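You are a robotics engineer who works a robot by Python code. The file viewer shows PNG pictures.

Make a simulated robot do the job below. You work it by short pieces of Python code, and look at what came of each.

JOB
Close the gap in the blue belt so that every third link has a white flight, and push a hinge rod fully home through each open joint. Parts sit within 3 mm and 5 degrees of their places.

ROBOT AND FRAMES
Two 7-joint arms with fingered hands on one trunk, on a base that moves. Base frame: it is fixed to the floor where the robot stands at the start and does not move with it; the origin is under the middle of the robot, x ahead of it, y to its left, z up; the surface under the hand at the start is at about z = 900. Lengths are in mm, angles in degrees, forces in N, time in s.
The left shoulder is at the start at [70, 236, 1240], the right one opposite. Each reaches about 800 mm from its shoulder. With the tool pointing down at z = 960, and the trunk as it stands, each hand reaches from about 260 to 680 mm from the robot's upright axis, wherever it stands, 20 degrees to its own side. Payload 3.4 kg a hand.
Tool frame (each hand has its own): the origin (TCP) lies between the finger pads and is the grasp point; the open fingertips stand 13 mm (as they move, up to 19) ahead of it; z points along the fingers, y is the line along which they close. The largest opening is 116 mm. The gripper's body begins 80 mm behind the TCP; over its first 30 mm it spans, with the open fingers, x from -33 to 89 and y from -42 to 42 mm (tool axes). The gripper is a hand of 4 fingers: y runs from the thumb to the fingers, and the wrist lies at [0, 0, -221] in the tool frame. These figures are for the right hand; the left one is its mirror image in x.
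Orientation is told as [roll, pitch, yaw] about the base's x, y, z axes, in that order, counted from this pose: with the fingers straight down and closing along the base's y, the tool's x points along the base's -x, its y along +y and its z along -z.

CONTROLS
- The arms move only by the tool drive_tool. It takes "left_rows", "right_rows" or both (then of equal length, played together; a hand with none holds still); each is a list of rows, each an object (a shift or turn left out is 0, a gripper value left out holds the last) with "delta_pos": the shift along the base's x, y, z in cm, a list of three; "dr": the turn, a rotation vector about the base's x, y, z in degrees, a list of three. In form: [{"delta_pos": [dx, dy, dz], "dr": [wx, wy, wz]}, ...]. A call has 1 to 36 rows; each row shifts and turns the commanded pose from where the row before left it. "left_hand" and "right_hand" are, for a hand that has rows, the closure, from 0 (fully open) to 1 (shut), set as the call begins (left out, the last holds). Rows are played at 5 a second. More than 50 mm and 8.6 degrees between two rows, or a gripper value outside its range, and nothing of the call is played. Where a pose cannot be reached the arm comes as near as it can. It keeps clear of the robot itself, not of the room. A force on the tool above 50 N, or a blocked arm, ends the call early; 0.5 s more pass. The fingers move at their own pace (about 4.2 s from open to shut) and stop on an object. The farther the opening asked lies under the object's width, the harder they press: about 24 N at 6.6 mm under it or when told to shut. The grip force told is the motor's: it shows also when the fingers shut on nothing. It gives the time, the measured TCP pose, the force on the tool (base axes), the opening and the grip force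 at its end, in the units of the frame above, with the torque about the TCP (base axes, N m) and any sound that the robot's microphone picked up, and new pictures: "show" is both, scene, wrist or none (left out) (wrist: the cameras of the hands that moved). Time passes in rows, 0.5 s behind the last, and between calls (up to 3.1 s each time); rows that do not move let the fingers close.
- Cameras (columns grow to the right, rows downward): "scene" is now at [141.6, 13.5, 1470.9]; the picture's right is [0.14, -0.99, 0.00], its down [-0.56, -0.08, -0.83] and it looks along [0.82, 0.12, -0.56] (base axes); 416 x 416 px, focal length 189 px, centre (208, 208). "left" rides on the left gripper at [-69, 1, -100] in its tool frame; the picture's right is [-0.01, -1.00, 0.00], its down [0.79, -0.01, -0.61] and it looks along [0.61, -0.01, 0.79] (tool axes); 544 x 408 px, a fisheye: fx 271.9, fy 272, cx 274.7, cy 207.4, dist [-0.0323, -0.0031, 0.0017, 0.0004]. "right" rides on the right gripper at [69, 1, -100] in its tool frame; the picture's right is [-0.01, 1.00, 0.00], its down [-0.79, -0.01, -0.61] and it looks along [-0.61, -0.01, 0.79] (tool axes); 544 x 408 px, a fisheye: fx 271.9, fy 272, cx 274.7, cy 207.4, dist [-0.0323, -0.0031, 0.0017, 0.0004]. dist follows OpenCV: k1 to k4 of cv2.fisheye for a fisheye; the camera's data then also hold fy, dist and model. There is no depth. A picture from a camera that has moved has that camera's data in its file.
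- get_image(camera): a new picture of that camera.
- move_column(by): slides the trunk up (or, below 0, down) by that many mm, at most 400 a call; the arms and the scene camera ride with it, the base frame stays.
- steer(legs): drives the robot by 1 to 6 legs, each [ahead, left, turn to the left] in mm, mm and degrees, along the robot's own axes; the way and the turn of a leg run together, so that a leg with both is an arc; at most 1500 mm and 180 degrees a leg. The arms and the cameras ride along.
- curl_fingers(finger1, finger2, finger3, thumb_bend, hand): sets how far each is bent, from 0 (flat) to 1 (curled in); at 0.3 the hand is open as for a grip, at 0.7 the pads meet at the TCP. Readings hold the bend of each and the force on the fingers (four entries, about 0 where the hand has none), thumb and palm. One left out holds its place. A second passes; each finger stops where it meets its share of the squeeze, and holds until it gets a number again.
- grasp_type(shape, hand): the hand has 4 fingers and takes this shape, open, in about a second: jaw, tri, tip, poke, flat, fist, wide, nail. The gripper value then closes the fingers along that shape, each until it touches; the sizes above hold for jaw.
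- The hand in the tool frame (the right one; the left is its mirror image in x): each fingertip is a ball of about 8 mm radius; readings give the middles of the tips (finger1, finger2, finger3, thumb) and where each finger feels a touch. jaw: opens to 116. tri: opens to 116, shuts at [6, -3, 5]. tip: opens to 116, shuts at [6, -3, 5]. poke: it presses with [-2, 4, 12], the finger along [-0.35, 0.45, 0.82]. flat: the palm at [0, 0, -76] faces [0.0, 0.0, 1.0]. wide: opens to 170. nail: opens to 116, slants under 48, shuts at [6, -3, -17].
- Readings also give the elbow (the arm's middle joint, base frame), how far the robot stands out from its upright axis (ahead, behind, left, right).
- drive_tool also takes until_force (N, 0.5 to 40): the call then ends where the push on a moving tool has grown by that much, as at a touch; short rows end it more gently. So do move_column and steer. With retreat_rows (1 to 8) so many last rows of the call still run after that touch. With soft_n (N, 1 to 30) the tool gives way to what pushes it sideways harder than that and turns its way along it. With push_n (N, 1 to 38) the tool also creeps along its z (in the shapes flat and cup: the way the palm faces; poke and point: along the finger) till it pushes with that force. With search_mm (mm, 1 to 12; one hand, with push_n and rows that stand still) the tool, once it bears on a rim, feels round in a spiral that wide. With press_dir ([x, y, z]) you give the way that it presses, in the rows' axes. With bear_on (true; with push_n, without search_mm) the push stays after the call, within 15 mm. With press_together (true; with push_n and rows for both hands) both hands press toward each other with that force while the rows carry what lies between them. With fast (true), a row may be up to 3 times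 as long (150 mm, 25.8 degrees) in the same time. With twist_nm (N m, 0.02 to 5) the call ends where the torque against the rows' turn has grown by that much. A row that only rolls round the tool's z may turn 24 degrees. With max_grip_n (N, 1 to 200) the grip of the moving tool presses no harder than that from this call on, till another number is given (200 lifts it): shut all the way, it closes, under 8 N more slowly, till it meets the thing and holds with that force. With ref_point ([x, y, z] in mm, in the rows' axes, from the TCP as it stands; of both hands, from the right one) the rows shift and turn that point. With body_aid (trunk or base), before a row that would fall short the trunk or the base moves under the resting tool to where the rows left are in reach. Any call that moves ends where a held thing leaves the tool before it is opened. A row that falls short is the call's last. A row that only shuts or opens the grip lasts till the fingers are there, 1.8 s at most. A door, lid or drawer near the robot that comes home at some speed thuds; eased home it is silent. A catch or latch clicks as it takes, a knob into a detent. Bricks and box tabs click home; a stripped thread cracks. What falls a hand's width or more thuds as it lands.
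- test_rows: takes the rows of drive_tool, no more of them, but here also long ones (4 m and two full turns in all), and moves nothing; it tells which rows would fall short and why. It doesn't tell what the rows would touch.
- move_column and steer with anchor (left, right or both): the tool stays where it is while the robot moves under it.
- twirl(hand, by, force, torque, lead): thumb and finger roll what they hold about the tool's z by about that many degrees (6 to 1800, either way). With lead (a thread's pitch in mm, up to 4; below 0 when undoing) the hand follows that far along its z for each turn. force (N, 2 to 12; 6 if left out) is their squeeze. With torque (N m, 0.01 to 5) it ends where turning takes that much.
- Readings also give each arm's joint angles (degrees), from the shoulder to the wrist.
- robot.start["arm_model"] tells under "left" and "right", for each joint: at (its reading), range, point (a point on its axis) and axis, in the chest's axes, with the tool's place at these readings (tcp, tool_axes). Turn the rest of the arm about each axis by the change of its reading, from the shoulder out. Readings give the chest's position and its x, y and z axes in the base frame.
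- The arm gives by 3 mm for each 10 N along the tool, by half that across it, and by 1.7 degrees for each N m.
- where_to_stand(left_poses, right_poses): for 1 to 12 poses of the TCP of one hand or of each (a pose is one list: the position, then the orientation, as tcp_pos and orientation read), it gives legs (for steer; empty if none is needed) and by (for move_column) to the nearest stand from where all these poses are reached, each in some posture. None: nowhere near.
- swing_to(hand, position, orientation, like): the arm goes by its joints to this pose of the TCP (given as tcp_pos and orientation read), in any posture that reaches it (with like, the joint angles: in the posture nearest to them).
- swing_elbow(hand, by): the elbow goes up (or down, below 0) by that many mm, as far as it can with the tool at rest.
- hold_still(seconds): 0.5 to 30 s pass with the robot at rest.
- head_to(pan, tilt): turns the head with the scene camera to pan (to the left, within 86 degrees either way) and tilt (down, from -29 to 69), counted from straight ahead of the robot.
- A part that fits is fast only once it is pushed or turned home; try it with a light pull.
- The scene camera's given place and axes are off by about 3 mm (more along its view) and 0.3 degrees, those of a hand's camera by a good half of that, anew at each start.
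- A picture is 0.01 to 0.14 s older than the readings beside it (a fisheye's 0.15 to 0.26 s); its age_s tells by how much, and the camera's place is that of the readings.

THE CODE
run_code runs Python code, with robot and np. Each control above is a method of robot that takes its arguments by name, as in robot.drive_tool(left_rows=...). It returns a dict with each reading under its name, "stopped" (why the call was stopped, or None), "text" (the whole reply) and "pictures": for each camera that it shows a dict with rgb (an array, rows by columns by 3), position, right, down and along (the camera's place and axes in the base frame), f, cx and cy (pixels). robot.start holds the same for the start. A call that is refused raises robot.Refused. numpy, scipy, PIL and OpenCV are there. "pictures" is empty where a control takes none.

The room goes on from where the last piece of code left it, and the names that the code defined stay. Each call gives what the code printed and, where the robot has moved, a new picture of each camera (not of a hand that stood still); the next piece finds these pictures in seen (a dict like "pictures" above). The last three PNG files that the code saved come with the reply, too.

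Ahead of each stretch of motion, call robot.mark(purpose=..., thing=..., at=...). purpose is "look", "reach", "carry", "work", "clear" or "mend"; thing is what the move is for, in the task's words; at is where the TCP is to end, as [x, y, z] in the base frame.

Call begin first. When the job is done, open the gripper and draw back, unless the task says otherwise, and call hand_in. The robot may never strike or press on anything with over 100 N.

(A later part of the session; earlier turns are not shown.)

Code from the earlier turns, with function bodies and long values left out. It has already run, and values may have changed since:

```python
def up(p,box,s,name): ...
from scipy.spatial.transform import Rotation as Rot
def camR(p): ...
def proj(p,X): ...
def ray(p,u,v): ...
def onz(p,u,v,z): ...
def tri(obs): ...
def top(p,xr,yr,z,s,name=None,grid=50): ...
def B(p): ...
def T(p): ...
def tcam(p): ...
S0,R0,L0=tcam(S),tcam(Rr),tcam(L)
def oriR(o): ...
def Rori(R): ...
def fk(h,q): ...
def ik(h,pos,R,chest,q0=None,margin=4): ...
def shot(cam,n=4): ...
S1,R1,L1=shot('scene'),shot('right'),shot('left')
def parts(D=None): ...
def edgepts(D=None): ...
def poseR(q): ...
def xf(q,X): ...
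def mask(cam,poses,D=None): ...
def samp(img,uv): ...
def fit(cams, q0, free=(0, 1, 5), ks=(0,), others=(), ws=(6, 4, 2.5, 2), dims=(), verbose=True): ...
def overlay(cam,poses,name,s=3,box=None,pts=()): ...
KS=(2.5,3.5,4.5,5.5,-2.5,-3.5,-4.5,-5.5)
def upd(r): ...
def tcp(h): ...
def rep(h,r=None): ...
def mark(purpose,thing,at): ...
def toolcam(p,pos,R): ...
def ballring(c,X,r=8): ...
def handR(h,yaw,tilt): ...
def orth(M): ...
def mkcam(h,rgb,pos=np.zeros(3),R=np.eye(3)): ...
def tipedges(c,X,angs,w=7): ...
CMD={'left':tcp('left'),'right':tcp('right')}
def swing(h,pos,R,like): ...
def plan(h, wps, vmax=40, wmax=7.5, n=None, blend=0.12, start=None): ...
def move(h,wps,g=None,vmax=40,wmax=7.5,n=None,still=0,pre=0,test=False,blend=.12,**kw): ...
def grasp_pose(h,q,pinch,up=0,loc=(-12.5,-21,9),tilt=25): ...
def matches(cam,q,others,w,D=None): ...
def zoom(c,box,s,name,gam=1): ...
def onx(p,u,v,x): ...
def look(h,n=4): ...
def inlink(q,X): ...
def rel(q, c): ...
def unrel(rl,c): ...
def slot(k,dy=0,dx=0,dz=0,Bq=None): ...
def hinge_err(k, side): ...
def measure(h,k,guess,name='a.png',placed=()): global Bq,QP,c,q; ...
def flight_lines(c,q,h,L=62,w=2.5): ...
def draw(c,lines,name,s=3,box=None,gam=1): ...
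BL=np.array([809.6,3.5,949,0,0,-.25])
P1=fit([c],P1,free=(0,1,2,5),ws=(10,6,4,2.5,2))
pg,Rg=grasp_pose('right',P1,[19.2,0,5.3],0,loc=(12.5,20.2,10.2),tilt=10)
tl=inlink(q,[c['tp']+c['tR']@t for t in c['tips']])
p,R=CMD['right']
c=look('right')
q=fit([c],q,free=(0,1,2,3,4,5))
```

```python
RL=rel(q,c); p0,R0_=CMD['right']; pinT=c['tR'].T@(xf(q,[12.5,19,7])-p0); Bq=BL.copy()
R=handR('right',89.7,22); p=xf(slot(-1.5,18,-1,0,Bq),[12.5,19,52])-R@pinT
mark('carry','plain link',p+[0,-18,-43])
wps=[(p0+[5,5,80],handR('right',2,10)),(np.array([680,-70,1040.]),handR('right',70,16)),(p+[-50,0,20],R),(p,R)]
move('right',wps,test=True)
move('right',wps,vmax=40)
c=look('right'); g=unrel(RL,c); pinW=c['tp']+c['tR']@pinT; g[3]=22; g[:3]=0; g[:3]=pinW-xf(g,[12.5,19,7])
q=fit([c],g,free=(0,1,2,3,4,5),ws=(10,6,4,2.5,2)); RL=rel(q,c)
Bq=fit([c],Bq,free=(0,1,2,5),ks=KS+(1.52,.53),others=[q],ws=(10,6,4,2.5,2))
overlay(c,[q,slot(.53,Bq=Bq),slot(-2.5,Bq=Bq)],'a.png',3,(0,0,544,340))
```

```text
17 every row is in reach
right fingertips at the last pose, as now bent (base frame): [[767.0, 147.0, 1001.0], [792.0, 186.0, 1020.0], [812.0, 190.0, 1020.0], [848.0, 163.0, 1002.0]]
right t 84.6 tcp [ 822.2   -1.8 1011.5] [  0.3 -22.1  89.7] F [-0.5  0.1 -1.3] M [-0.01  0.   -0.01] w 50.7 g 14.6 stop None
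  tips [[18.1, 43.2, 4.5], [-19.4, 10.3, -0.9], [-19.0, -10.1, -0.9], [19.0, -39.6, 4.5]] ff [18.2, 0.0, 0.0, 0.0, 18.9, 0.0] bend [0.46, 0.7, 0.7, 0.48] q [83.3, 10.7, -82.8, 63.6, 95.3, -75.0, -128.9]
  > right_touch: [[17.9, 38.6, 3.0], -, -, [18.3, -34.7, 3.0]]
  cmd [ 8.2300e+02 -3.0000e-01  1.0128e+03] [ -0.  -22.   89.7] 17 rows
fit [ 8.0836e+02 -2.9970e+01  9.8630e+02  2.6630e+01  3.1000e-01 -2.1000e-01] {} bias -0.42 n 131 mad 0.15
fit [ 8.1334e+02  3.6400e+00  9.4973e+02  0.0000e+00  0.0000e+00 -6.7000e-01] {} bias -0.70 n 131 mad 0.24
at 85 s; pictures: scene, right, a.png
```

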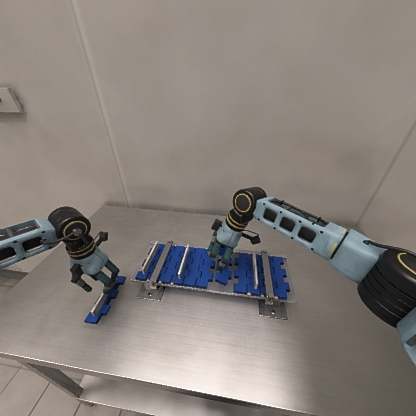

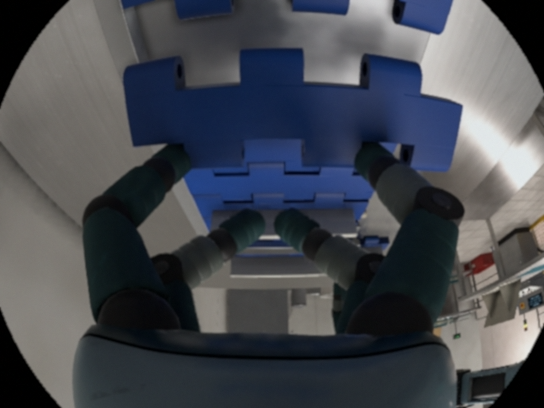

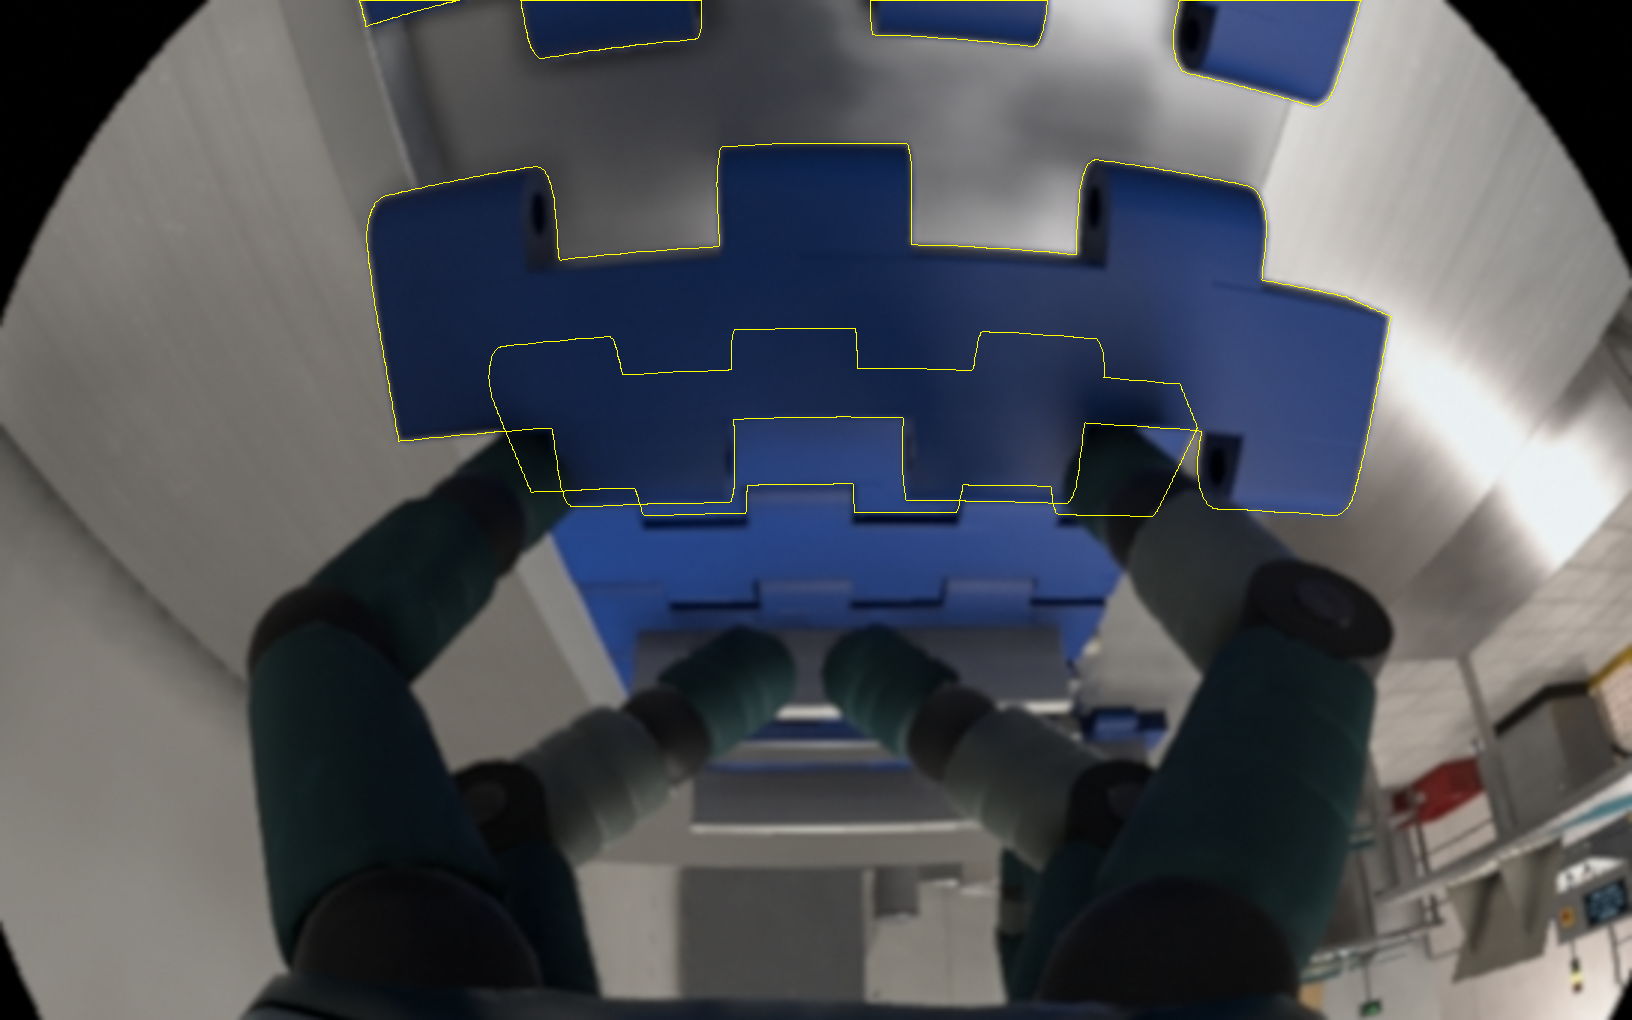

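```python
hx=xf(q,[0,19,7]); tg=xf(slot(-1.5,17,-2,0,Bq),[0,19,10])
p,R=CMD['right']; d=tg-hx; print(d); R=handR('right',89.5,22)
move('right',[(p+d*[1,.7,.5],R),(p+d,R)],vmax=10,until_force=7)
measure('right',-1.5,np.r_[slot(-1.5,17,-2,1,Bq)[:3],4,0,0],placed=(1.52,.53)); e,t=hinge_err(-1.5,-1)
Q1=fit([c],slot(-2.5,Bq=Bq),free=(0,1,2,5),others=[q,slot(-3.5,Bq=Bq)]); e1=inlink(Q1,xf(q,[0,-19,7])); print(e1)
```

```text
[  2.60401828  -1.21455218 -41.34337519]
right t 87.0 tcp [8.271e+02 1.000e-01 9.799e+02] [ -0.9 -21.5  90. ] F [0.3 0.3 2.8] M [-0.14 -0.23 -0.03] w 50.8 g 14.8 stop stopped in row 6 (right hand): the force on the tool changed by as much as was asked; the commanded pose now lies on the row's line, as far along as the tool got
  tips [[19.1, 44.3, 4.9], [-19.4, 10.3, -0.9], [-19.0, -10.1, -0.9], [18.0, -38.8, 4.0]] ff [22.4, 0.0, 0.0, 0.1, 27.8, 0.0] bend [0.46, 0.7, 0.7, 0.48] q [80.9, 9.7, -85.3, 61.8, 93.6, -71.1, -130.3]
  > right_touch: [[18.5, 40.3, 2.1], -, -, [19.0, -37.4, 2.1]]
  cmd [825.6  -1.5 971.4] [  0.  -22.   89.5] 6 rows
fit [813.61 -34.08 954.96   0.98  -6.17   1.84] {} bias -0.20 n 19 mad 0.20
fit [ 8.1084e+02  3.5600e+00  9.5125e+02  0.0000e+00  0.0000e+00 -4.2000e-01] {} bias -0.64 n 128 mad 0.19
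lead [ 3.09 19.25  3.35] trail [ 1.52 19.21  3.99]
fit [ 8.1008e+02 -9.1320e+01  9.5115e+02  0.0000e+00  0.0000e+00 -4.0000e-01] {} bias -0.80 n 75 mad 0.09
[ 3.16203151 38.1355411  10.44410402]
at 87 s; pictures: scene, right, a.png
```

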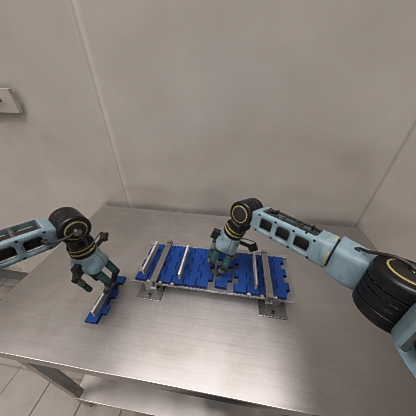

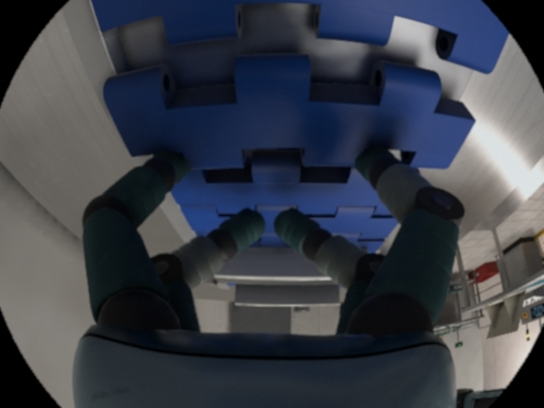

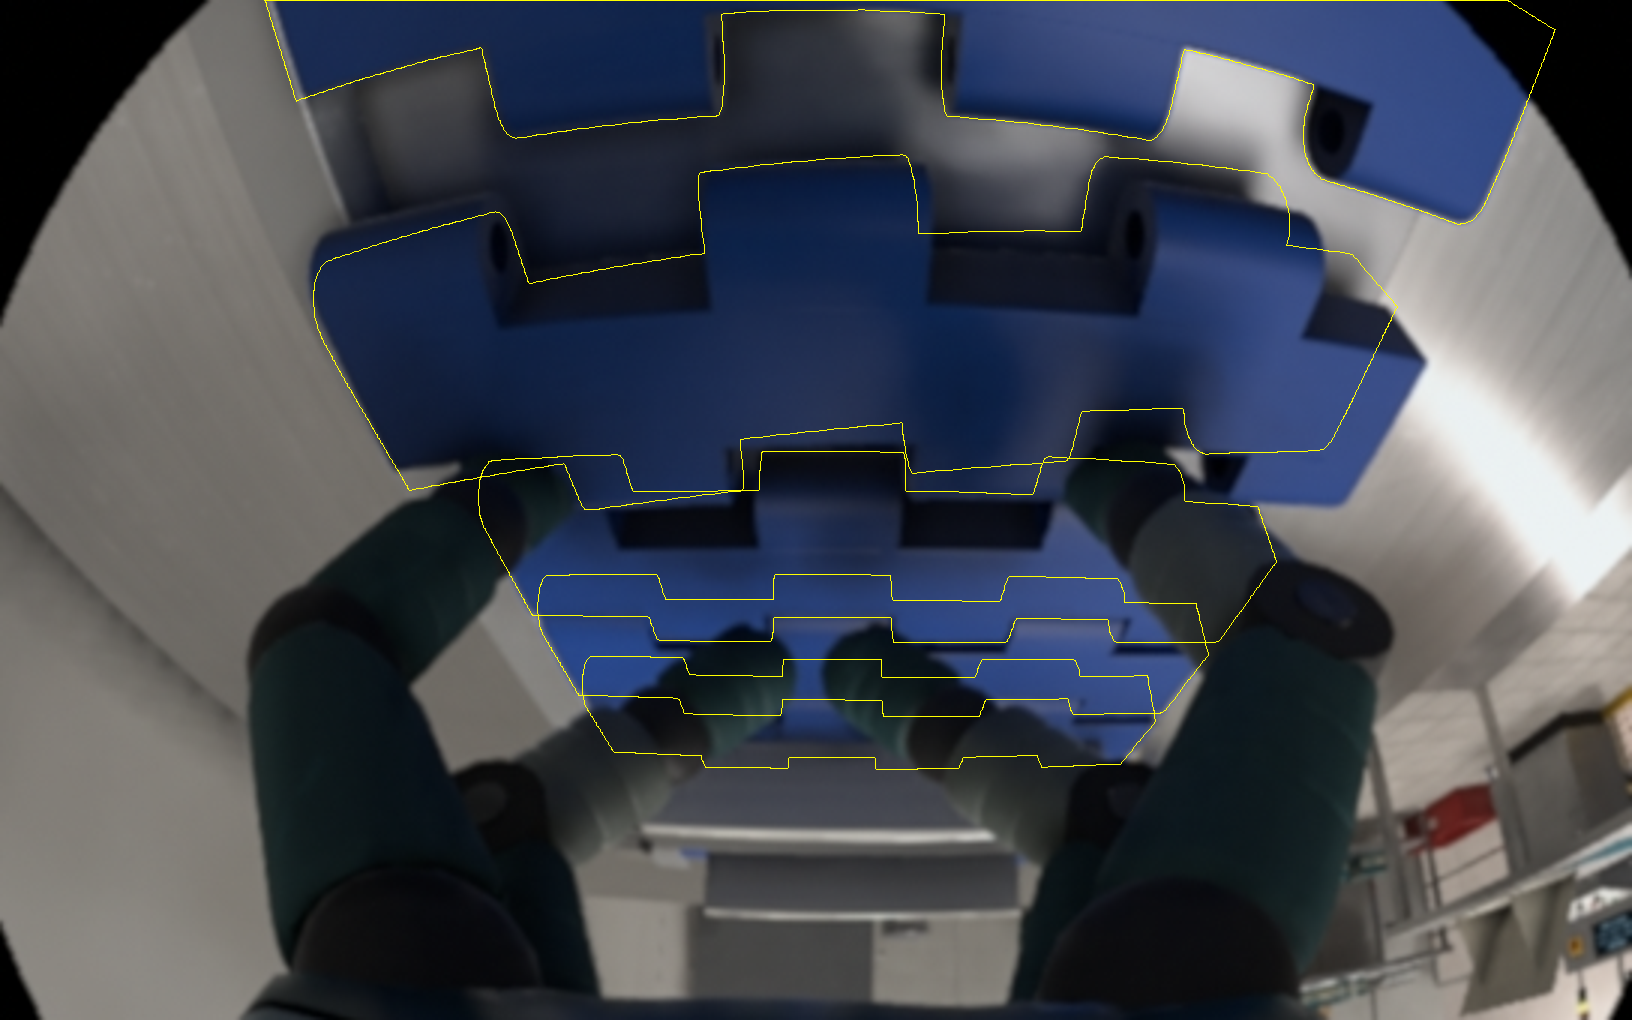

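```python
pinW=c['tp']+c['tR']@pinT; g=np.array([0,0,0,0,0,0.]); g[:3]=pinW-xf(g,[12.5,19,7])
q=fit([c],g,free=(0,1,2,3,4,5),ws=(6,4,2.5,2)); overlay(c,[q,Q1],'a.png',2,(0,0,544,340)); print(inlink(Q1,xf(q,[0,-19,7])),inlink(Q1,xf(q,[0,19,7])))
```

```text
fit [ 8.1248e+02 -3.5340e+01  9.6033e+02  2.4800e+00 -1.8900e+00 -4.3000e-01] {} bias -0.49 n 66 mad 0.10
[ 1.78835848 36.71221221 15.34517183] [ 1.75431951 74.67656294 16.9904424 ]
at 87 s; pictures: a.png
```

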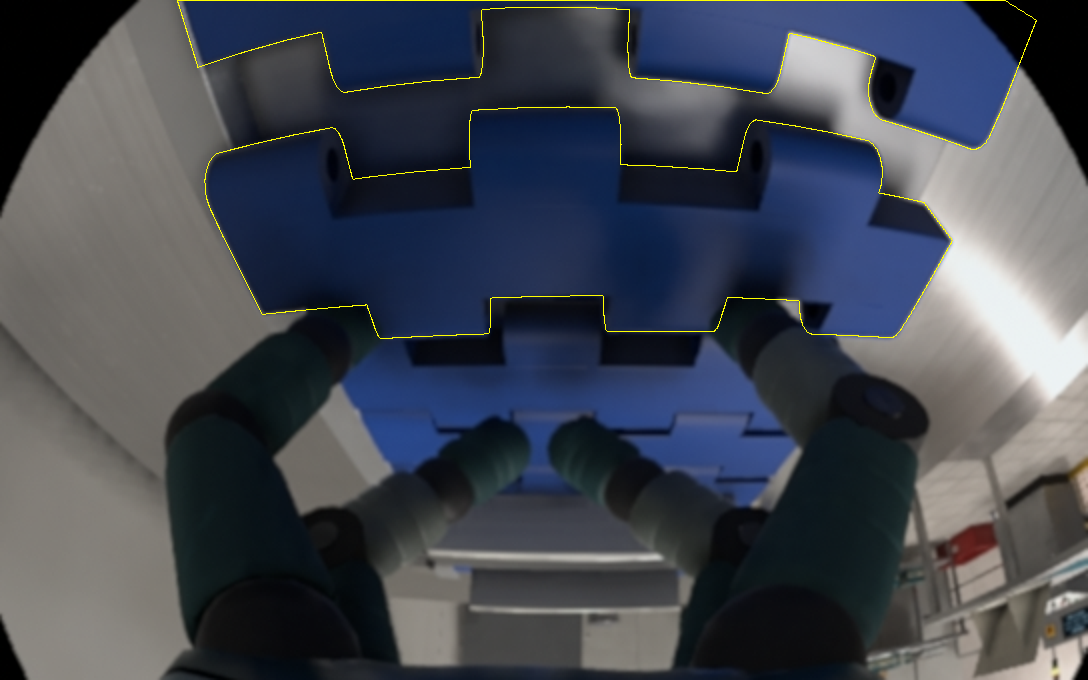

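```python
def move(h,wps,g=None,vmax=40,wmax=7.5,n=None,still=0,pre=0,test=False,blend=.12,**kw):
    rows,end=plan(h,wps,vmax,wmax,n,blend) if wps else ([],CMD[h])
    z=dict(delta_pos=[0,0,0]); rows=[z]*pre+rows+[z]*still
    if test: print(len(rows),robot.test_rows(**{h+'_rows':rows})['text'].split('\n')[:-1]); return
    a={h+'_rows':rows}
    if g is not None: a[h+'_hand']=float(g)
    r=upd(robot.drive_tool(**a,**kw))
    if r['stopped']:
        p,R=CMD[h]; x=tcp(h)[0]; best=(np.linalg.norm(p-x),p,R)
        for row in rows:
            d=T(row['delta_pos'])*10; w=T(row.get('dr',[0,0,0])); f=np.clip((x-p)@d/(d@d+1e-9),0,1)
            if np.linalg.norm(p+f*d-x)<best[0]: best=(np.linalg.norm(p+f*d-x),p+f*d,Rot.from_rotvec(w*f,degrees=True).as_matrix()@R)
            p=p+d; R=Rot.from_rotvec(w,degrees=True).as_matrix()@R
        CMD[h]=best[1:]
    else: CMD[h]=end
    rep(h); print('  cmd',CMD[h][0].round(1),Rori(CMD[h][1]).round(1),len(rows),'rows'); return r
CMD['right']=(np.array([825.6,-1.4,979.3]),handR('right',89.5,22)); p,R=CMD['right']
move('right',[(p+[-3,-.5,0],R),(p+[-3,-1,-6.5],R)],vmax=3,until_force=6,blend=.03)
def measR():
    global c,q,Q1,e1,e2
    c=look('right'); g=np.array([0,0,0,3,0,-.4]); g[:3]=c['tp']+c['tR']@pinT-xf(g,[12.5,19,7])
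    q=fit([c],g,free=(0,1,2,3,4,5),others=[Q1])
    Q1=fit([c],Q1,free=(0,1,2,5),others=[q,slot(-1,Bq=Q1)]); e1=inlink(Q1,xf(q,[0,-19,7]))-[0,19,7]; e2=inlink(Q1,xf(q,[0,19,7]))-[0,57,7]; print(e1,e2)
    overlay(c,[q,Q1],'a.png',3,(0,0,544,240))
measR()
```

```text
right t 88.4 tcp [822.6  -1.8 973.1] [  0.2 -21.8  89.6] F [0.9 0.3 1.3] M [-0.07  0.07  0.  ] w 50.8 g 15.1 stop None
  tips [[19.3, 43.3, 5.0], [-19.4, 10.3, -0.9], [-19.0, -10.1, -0.9], [18.2, -38.0, 4.5]] ff [21.8, 0.0, 0.1, 0.0, 24.1, 0.0] bend [0.46, 0.7, 0.7, 0.48] q [79.9, 10.2, -85.1, 62.1, 93.9, -71.0, -130.6]
  > right_touch: [[19.4, 40.0, 1.5], -, -, [19.3, -36.0, 2.3]]
  cmd [822.6  -2.4 972.8] [  0.  -22.   89.5] 5 rows
fit [ 8.0750e+02 -3.6600e+01  9.5213e+02  6.5000e+00  8.0000e-02 -3.2000e-01] {} bias -0.32 n 99 mad 0.22
fit [ 8.0842e+02 -9.2230e+01  9.4941e+02  0.0000e+00  0.0000e+00 -3.2000e-01] {} bias -0.65 n 79 mad 0.10
[-1.22874295 16.95894936  0.51929671] [-1.2211105  16.71482766  4.81971475]
at 88 s; pictures: scene, right, a.png
```

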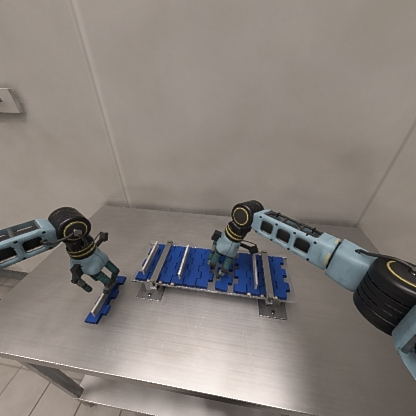

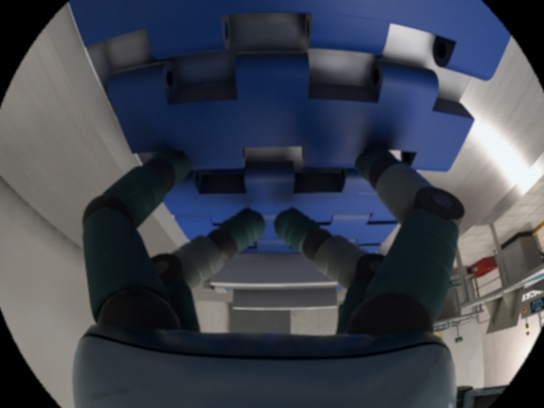

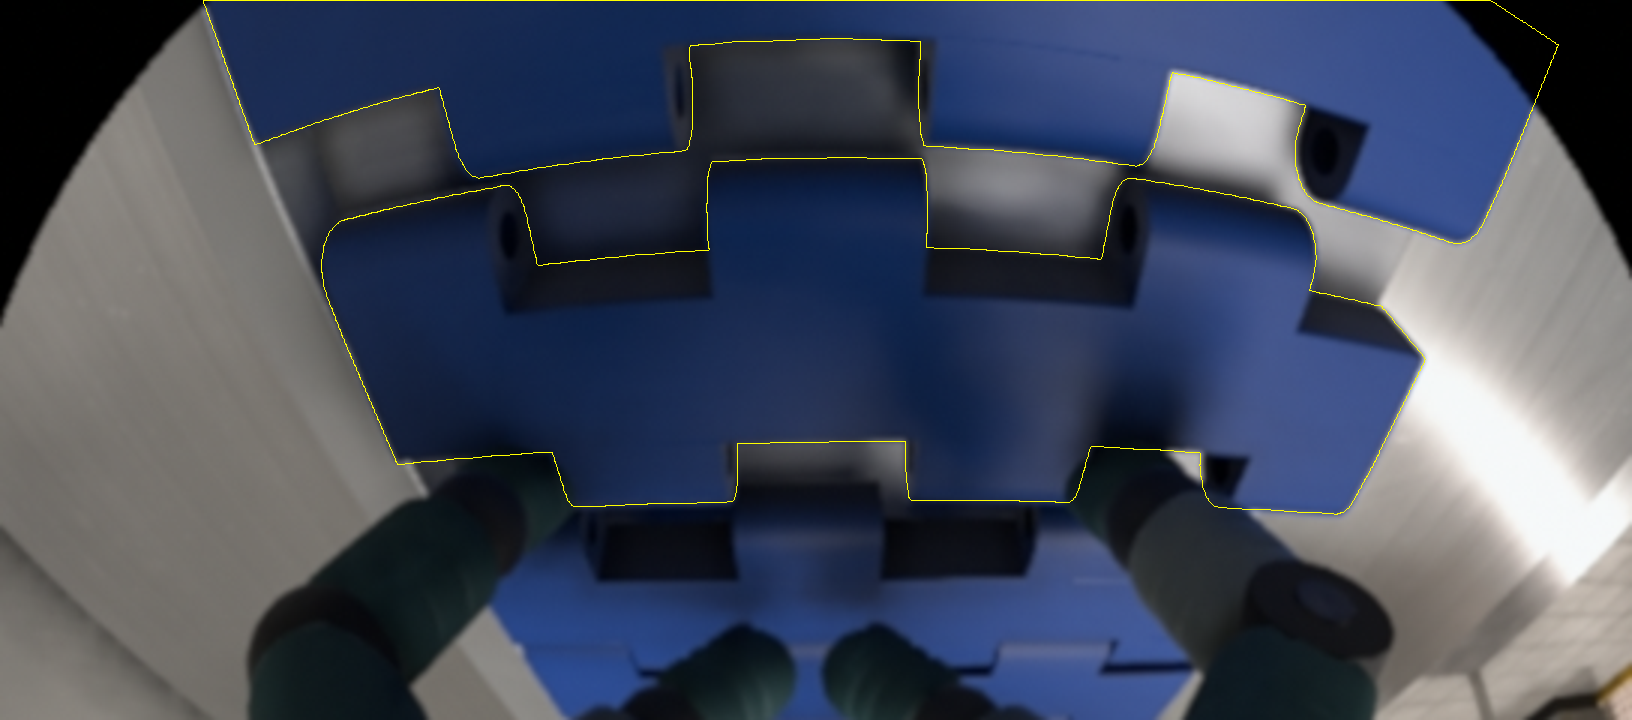

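```python
p,R=CMD['right']
move('right',[(p+[1.1,-1.2,-1.3],R),(p+[1.05,-16,-1.8],R)],vmax=2.7,until_force=4,blend=.02)
Qs=Q1.copy(); measR(); zoom(c,(70,0,510,200),3,'b.png',.6)
```

```text
right t 90.4 tcp [823.  -17.3 970.1] [  0.1 -21.7  89.6] F [0.2 1.1 2.5] M [-0.14  0.03 -0.02] w 50.8 g 14.7 stop None
  tips [[18.8, 43.8, 4.8], [-19.4, 10.3, -0.9], [-19.0, -10.1, -0.9], [18.2, -38.0, 4.5]] ff [23.7, 0.0, 0.1, 0.0, 26.3, 0.0] bend [0.46, 0.7, 0.7, 0.48] q [79.4, 13.0, -84.7, 64.2, 93.7, -71.3, -131.3]
  > right_touch: [[19.2, 39.9, 2.0], -, -, [18.9, -35.6, 2.2]]
  cmd [823.6 -18.4 971. ] [  0.  -22.   89.5] 8 rows
fit [ 8.0866e+02 -5.3290e+01  9.5130e+02  4.6200e+00  6.0000e-02 -5.5000e-01] {} bias -0.58 n 70 mad 0.13
fit [ 8.0903e+02 -9.3530e+01  9.4937e+02  0.0000e+00  0.0000e+00 -6.2000e-01] {} bias 0.02 n 29 mad 0.07
[-0.7761584   1.72935262  0.37726863] [-0.81739963  1.60573941  3.43955909]
at 90 s; pictures: scene, right, a.png, b.png
```

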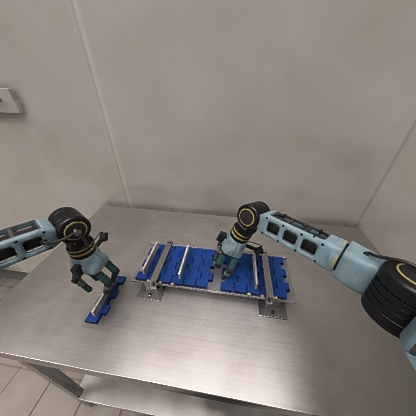

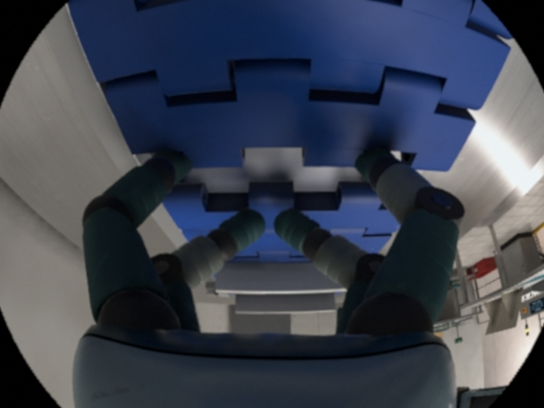

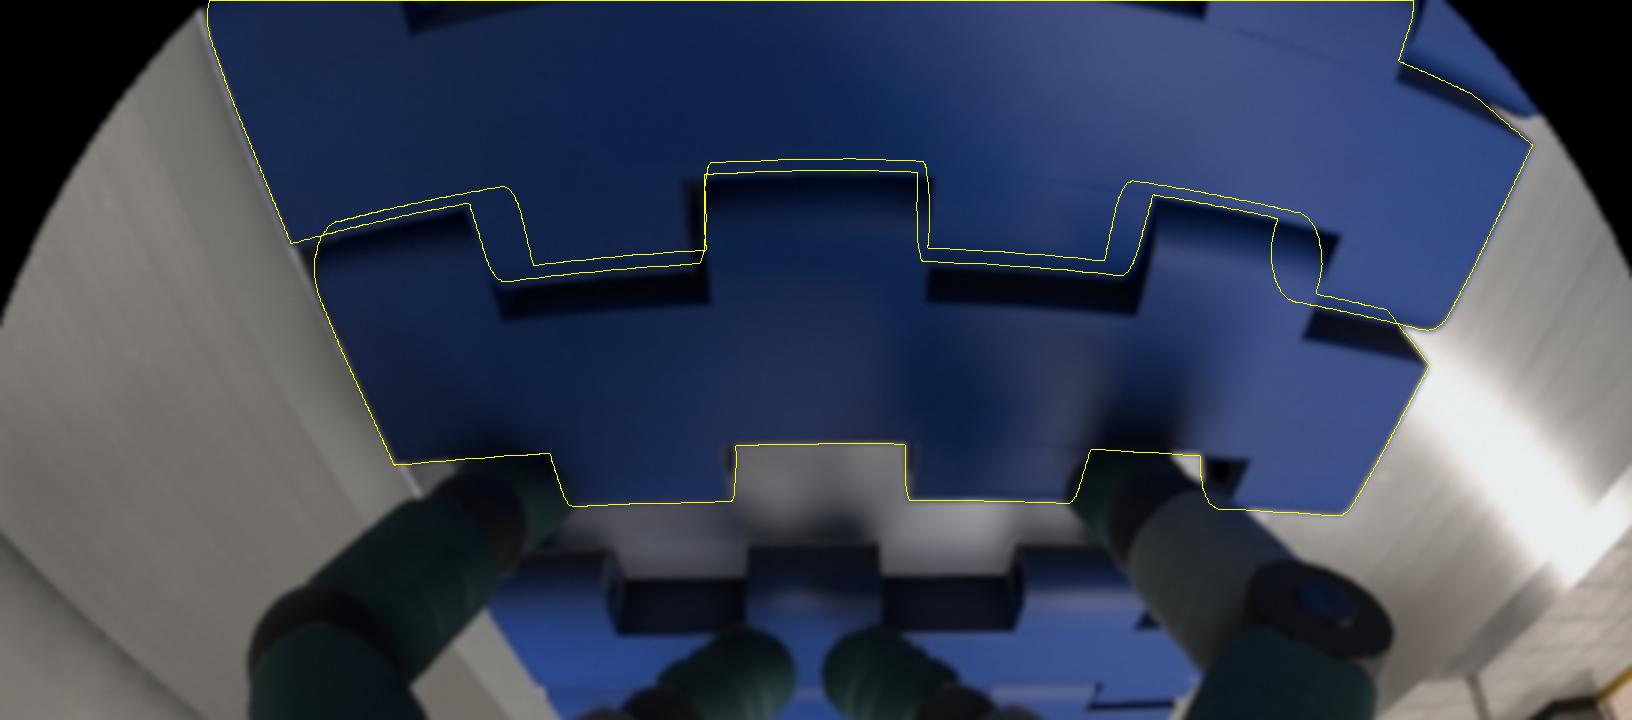

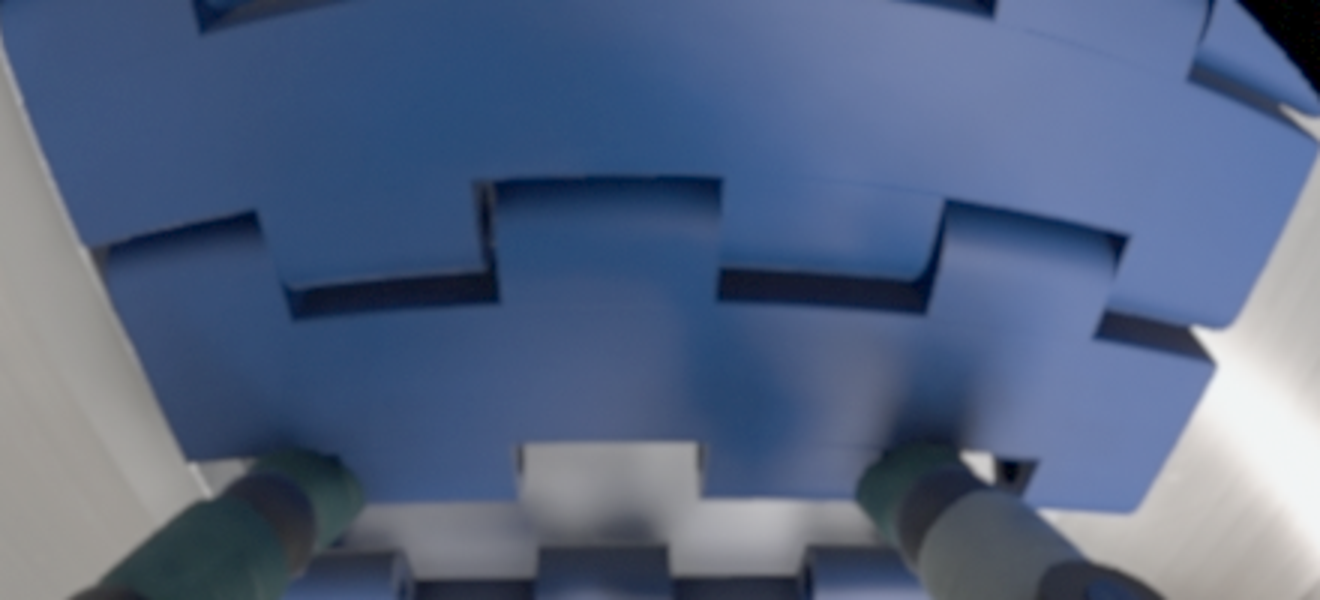

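```python
p,R=CMD['right']
move('right',[(p+[1.0,-.4,0],R)])
p,R=CMD['right']; mark('clear','plain link',p+[0,5,30])
upd(robot.curl_fingers(finger1=.405,thumb_bend=.425,hand='right')); rep('right')
measR(); zoom(c,(70,0,510,200),3,'b.png',.6); print(inlink(q,[c['tp']+c['tR']@t for t in c['tips']]).round(1))
```

```text
right t 90.9 tcp [825.  -17.4 971.1] [  0.2 -21.7  89.6] F [-1.6  1.2  2.2] M [-0.1   0.07  0.01] w 50.6 g 15.7 stop None
  tips [[18.8, 43.8, 4.8], [-19.4, 10.3, -0.9], [-19.0, -10.1, -0.9], [18.2, -38.0, 4.5]] ff [24.2, 0.0, 0.1, 0.1, 25.0, 0.0] bend [0.46, 0.7, 0.7, 0.48] q [79.4, 12.9, -84.7, 63.8, 93.8, -71.4, -131.7]
  > right_touch: [[19.0, 39.6, 2.2], -, -, [19.2, -36.2, 2.2]]
  cmd [824.6 -18.8 971. ] [  0.  -22.   89.5] 1 rows
right t 92.2 tcp [826.5 -18.6 970.7] [ -0.1 -21.9  89.8] F [1.8 3.2 3.2] M [-0.01  0.23  0.02] w 72.7 g 5.0 stop None
  tips [[19.5, 48.4, 5.1], [-19.0, 10.6, -0.4], [-19.8, -10.6, -1.0], [19.4, -38.9, 4.7]] ff [4.8, 0.0, 0.0, 0.1, 4.4, 0.1] bend [0.42, 0.7, 0.7, 0.49] q [79.4, 13.0, -84.6, 64.0, 93.7, -71.1, -131.7]
  > right_touch: [[24.2, 52.0, 7.8], -, -, [20.1, -36.2, 1.9]]
fit [ 8.0907e+02 -5.5020e+01  9.4994e+02  4.4000e-01  3.0000e-02 -5.8000e-01] {} bias -0.64 n 82 mad 0.10
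fit [ 8.0782e+02 -9.2650e+01  9.4940e+02  0.0000e+00  0.0000e+00 -5.4000e-01] {} bias 0.11 n 30 mad 0.06
[ 0.88142327 -0.41879915  0.39452501] [ 0.90535431 -0.41993278  0.68706786]
[[-33.1  20.    8.8]
 [  4.5  54.   28.1]
 [ 25.7  54.7  29. ]
 [ 54.2  20.4   9.4]]
at 92 s; pictures: scene, right, a.png, b.png
```

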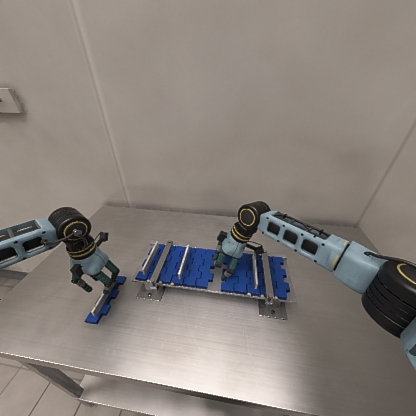

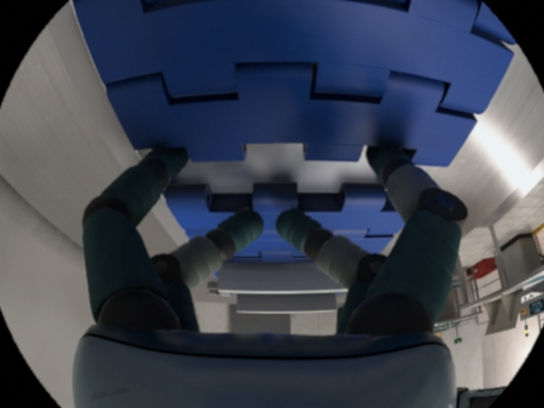

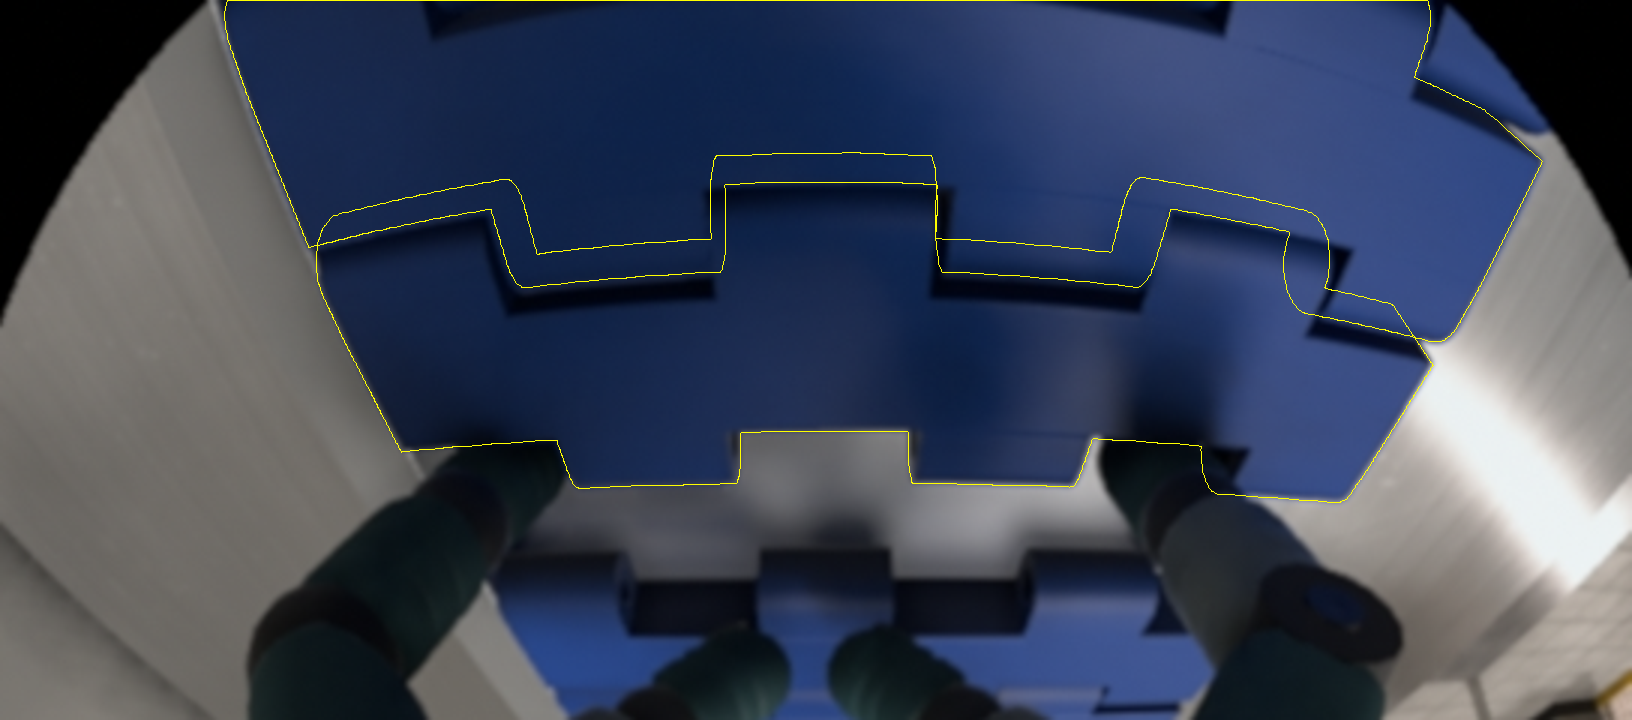

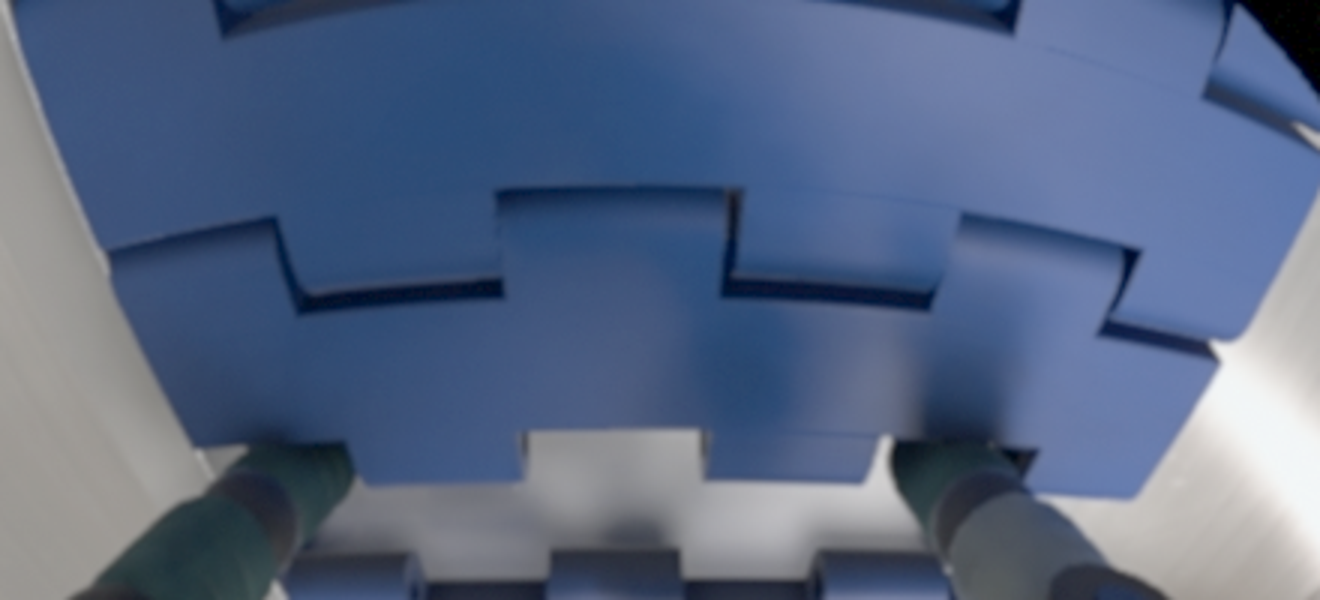

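```python
upd(robot.curl_fingers(thumb_bend=.41,hand='right')); rep('right')
```

```text
right t 93.7 tcp [824.2 -17.  970.9] [  0.2 -21.9  89.6] F [-1.5  3.7  2.9] M [-0.04  0.14  0.  ] w 83.8 g 2.4 stop None
  tips [[19.5, 48.4, 5.1], [-19.0, 10.6, -0.4], [-19.8, -10.6, -1.0], [19.2, -49.8, 3.2]] ff [2.6, 0.1, 0.0, 0.0, 1.5, 0.0] bend [0.42, 0.7, 0.7, 0.47] q [79.3, 12.9, -84.6, 63.8, 93.9, -71.3, -131.8]
  > right_touch: [[25.0, 52.7, 6.3], -, -, [24.7, -51.2, -3.0]]
at 94 s; pictures: scene, right
```

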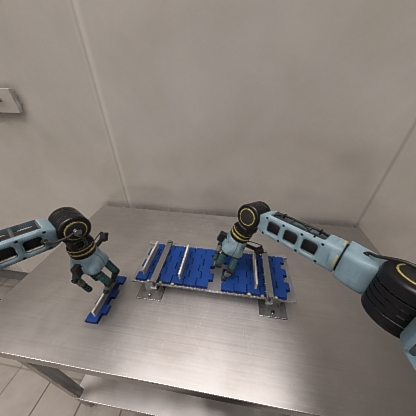

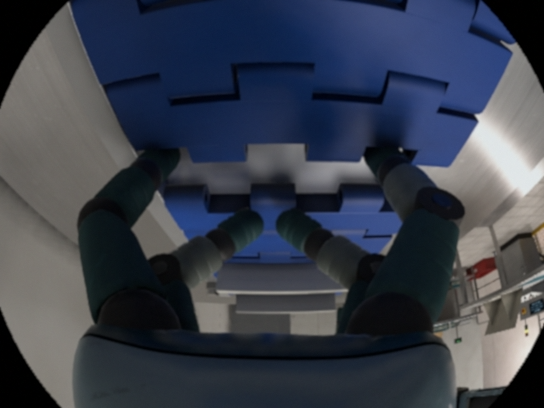

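```python
p,R=CMD['right']
move('right',[(p+[0,4,3],R),(p+[0,5,14],R),(p+[0,2,45],handR('right',89.5,10))],vmax=10,blend=.05)
c=look('right')
Bq=fit([c],BL,free=(0,1,2,5),ks=KS+(1.52,.53,-1.52))
Q2=fit([c],slot(.53,Bq=Bq),others=[slot(1.52,Bq=Bq),slot(-1.52,Bq=Bq)]); Q4=fit([c],slot(-1.52,Bq=Bq),others=[slot(-2.5,Bq=Bq),Q2])
print(inlink(Q4,Q2[:3])); overlay(c,[Q2,Q4],'a.png',3,(0,0,544,340))
```

```text
right t 95.5 tcp [ 825.1  -16.7 1015.1] [  0.  -10.   89.6] F [0.2 0.2 0.2] M [-0.02 -0.02  0.  ] w 86.2 g 0.1 stop None
  tips [[19.5, 50.1, 4.8], [-19.0, 10.6, -0.4], [-19.8, -10.6, -1.0], [19.0, -50.8, 5.0]] ff [0.1, 0.0, 0.0, 0.0, 0.0, 0.0] bend [0.4, 0.7, 0.7, 0.41] q [87.3, 4.7, -86.4, 57.3, 92.0, -83.3, -127.4]
  cmd [ 824.6  -16.8 1016. ] [  0.  -10.   89.5] 6 rows
fit [ 8.1003e+02  2.7800e+00  9.5156e+02  0.0000e+00  0.0000e+00 -4.0000e-01] {} bias -0.24 n 282 mad 0.23
fit [ 8.1053e+02  2.2510e+01  9.5156e+02  0.0000e+00  0.0000e+00 -1.2000e-01] {} bias -0.61 n 103 mad 0.11
fit [ 8.0829e+02 -5.5000e+01  9.5156e+02  0.0000e+00  0.0000e+00 -3.2000e-01] {} bias -0.21 n 105 mad 0.14
[ 1.81684102 77.52172567  0.        ]
at 96 s; pictures: scene, right, a.png
```

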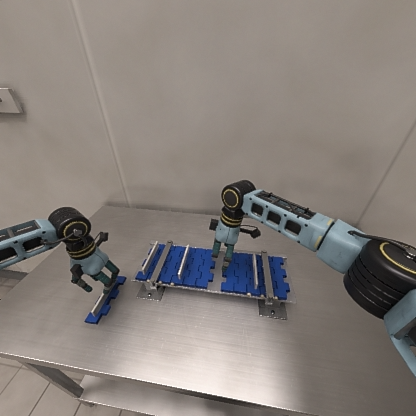

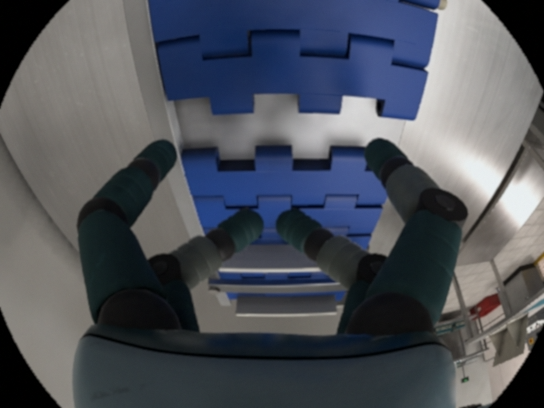

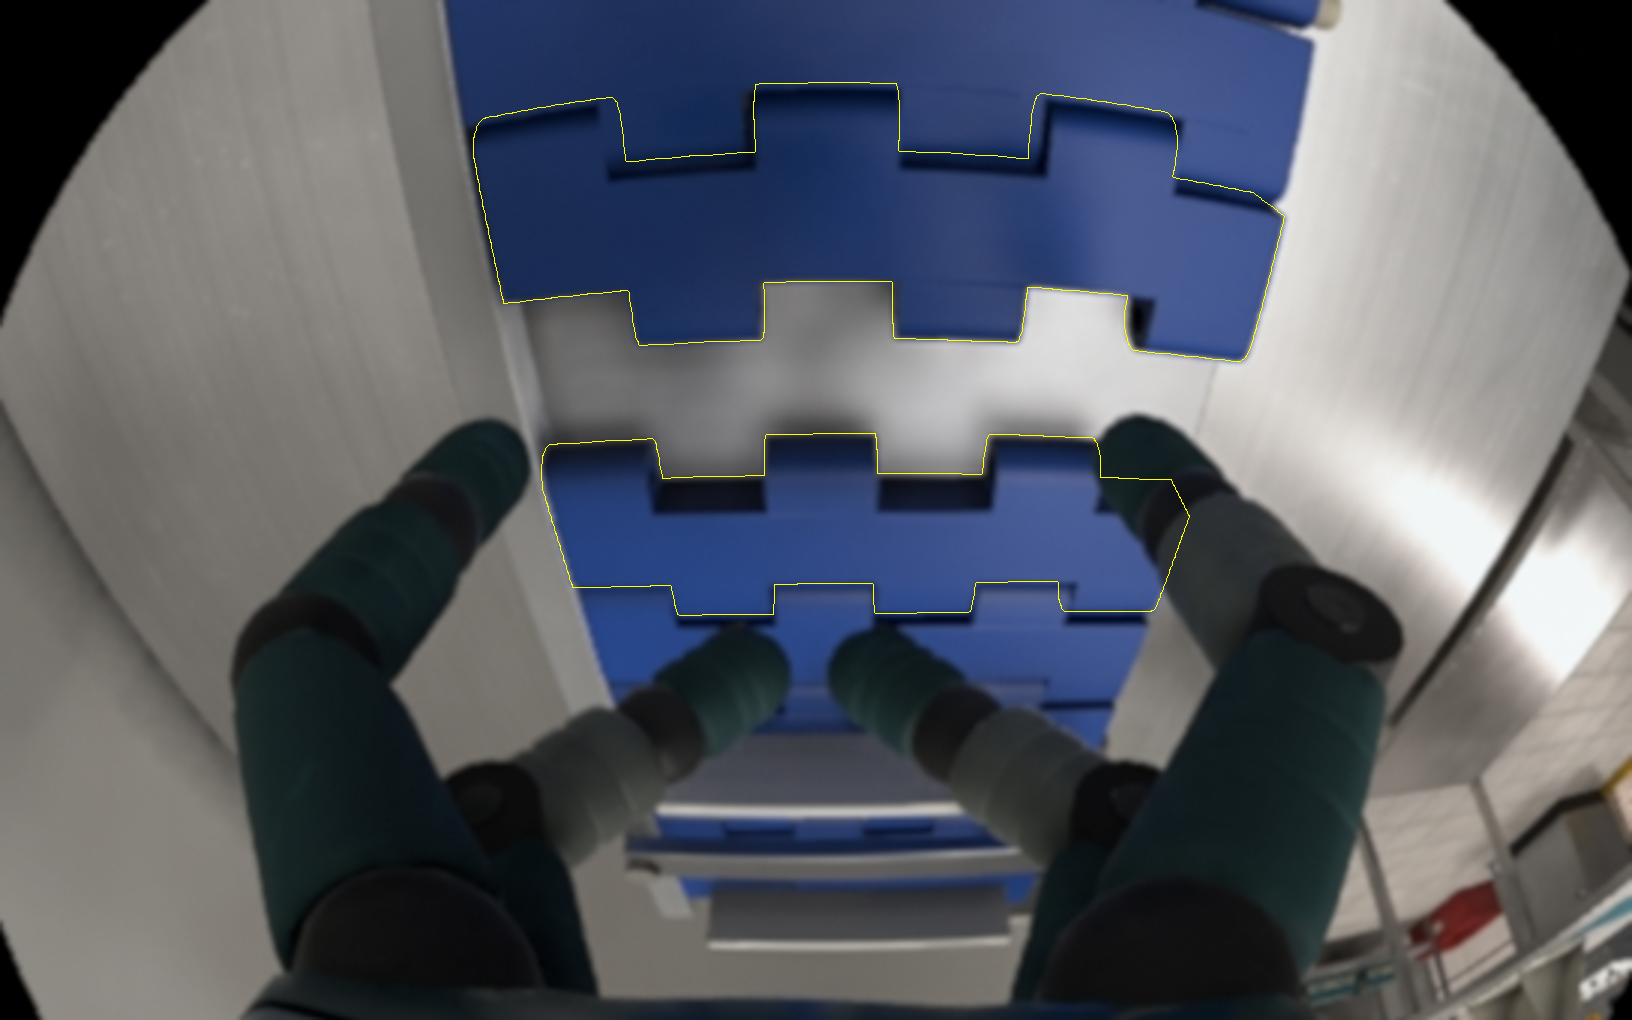

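```python
S2=shot('scene')
top(S2,(740,1000),(-660,-440),935,3,'a.png'); top(R1,(740,1000),(-660,-440),935,3,'b.png'); top(R0,(740,1000),(-660,-440),935,3,'c.png')
```

```text
at 96 s; pictures: a.png, b.png, c.png
```

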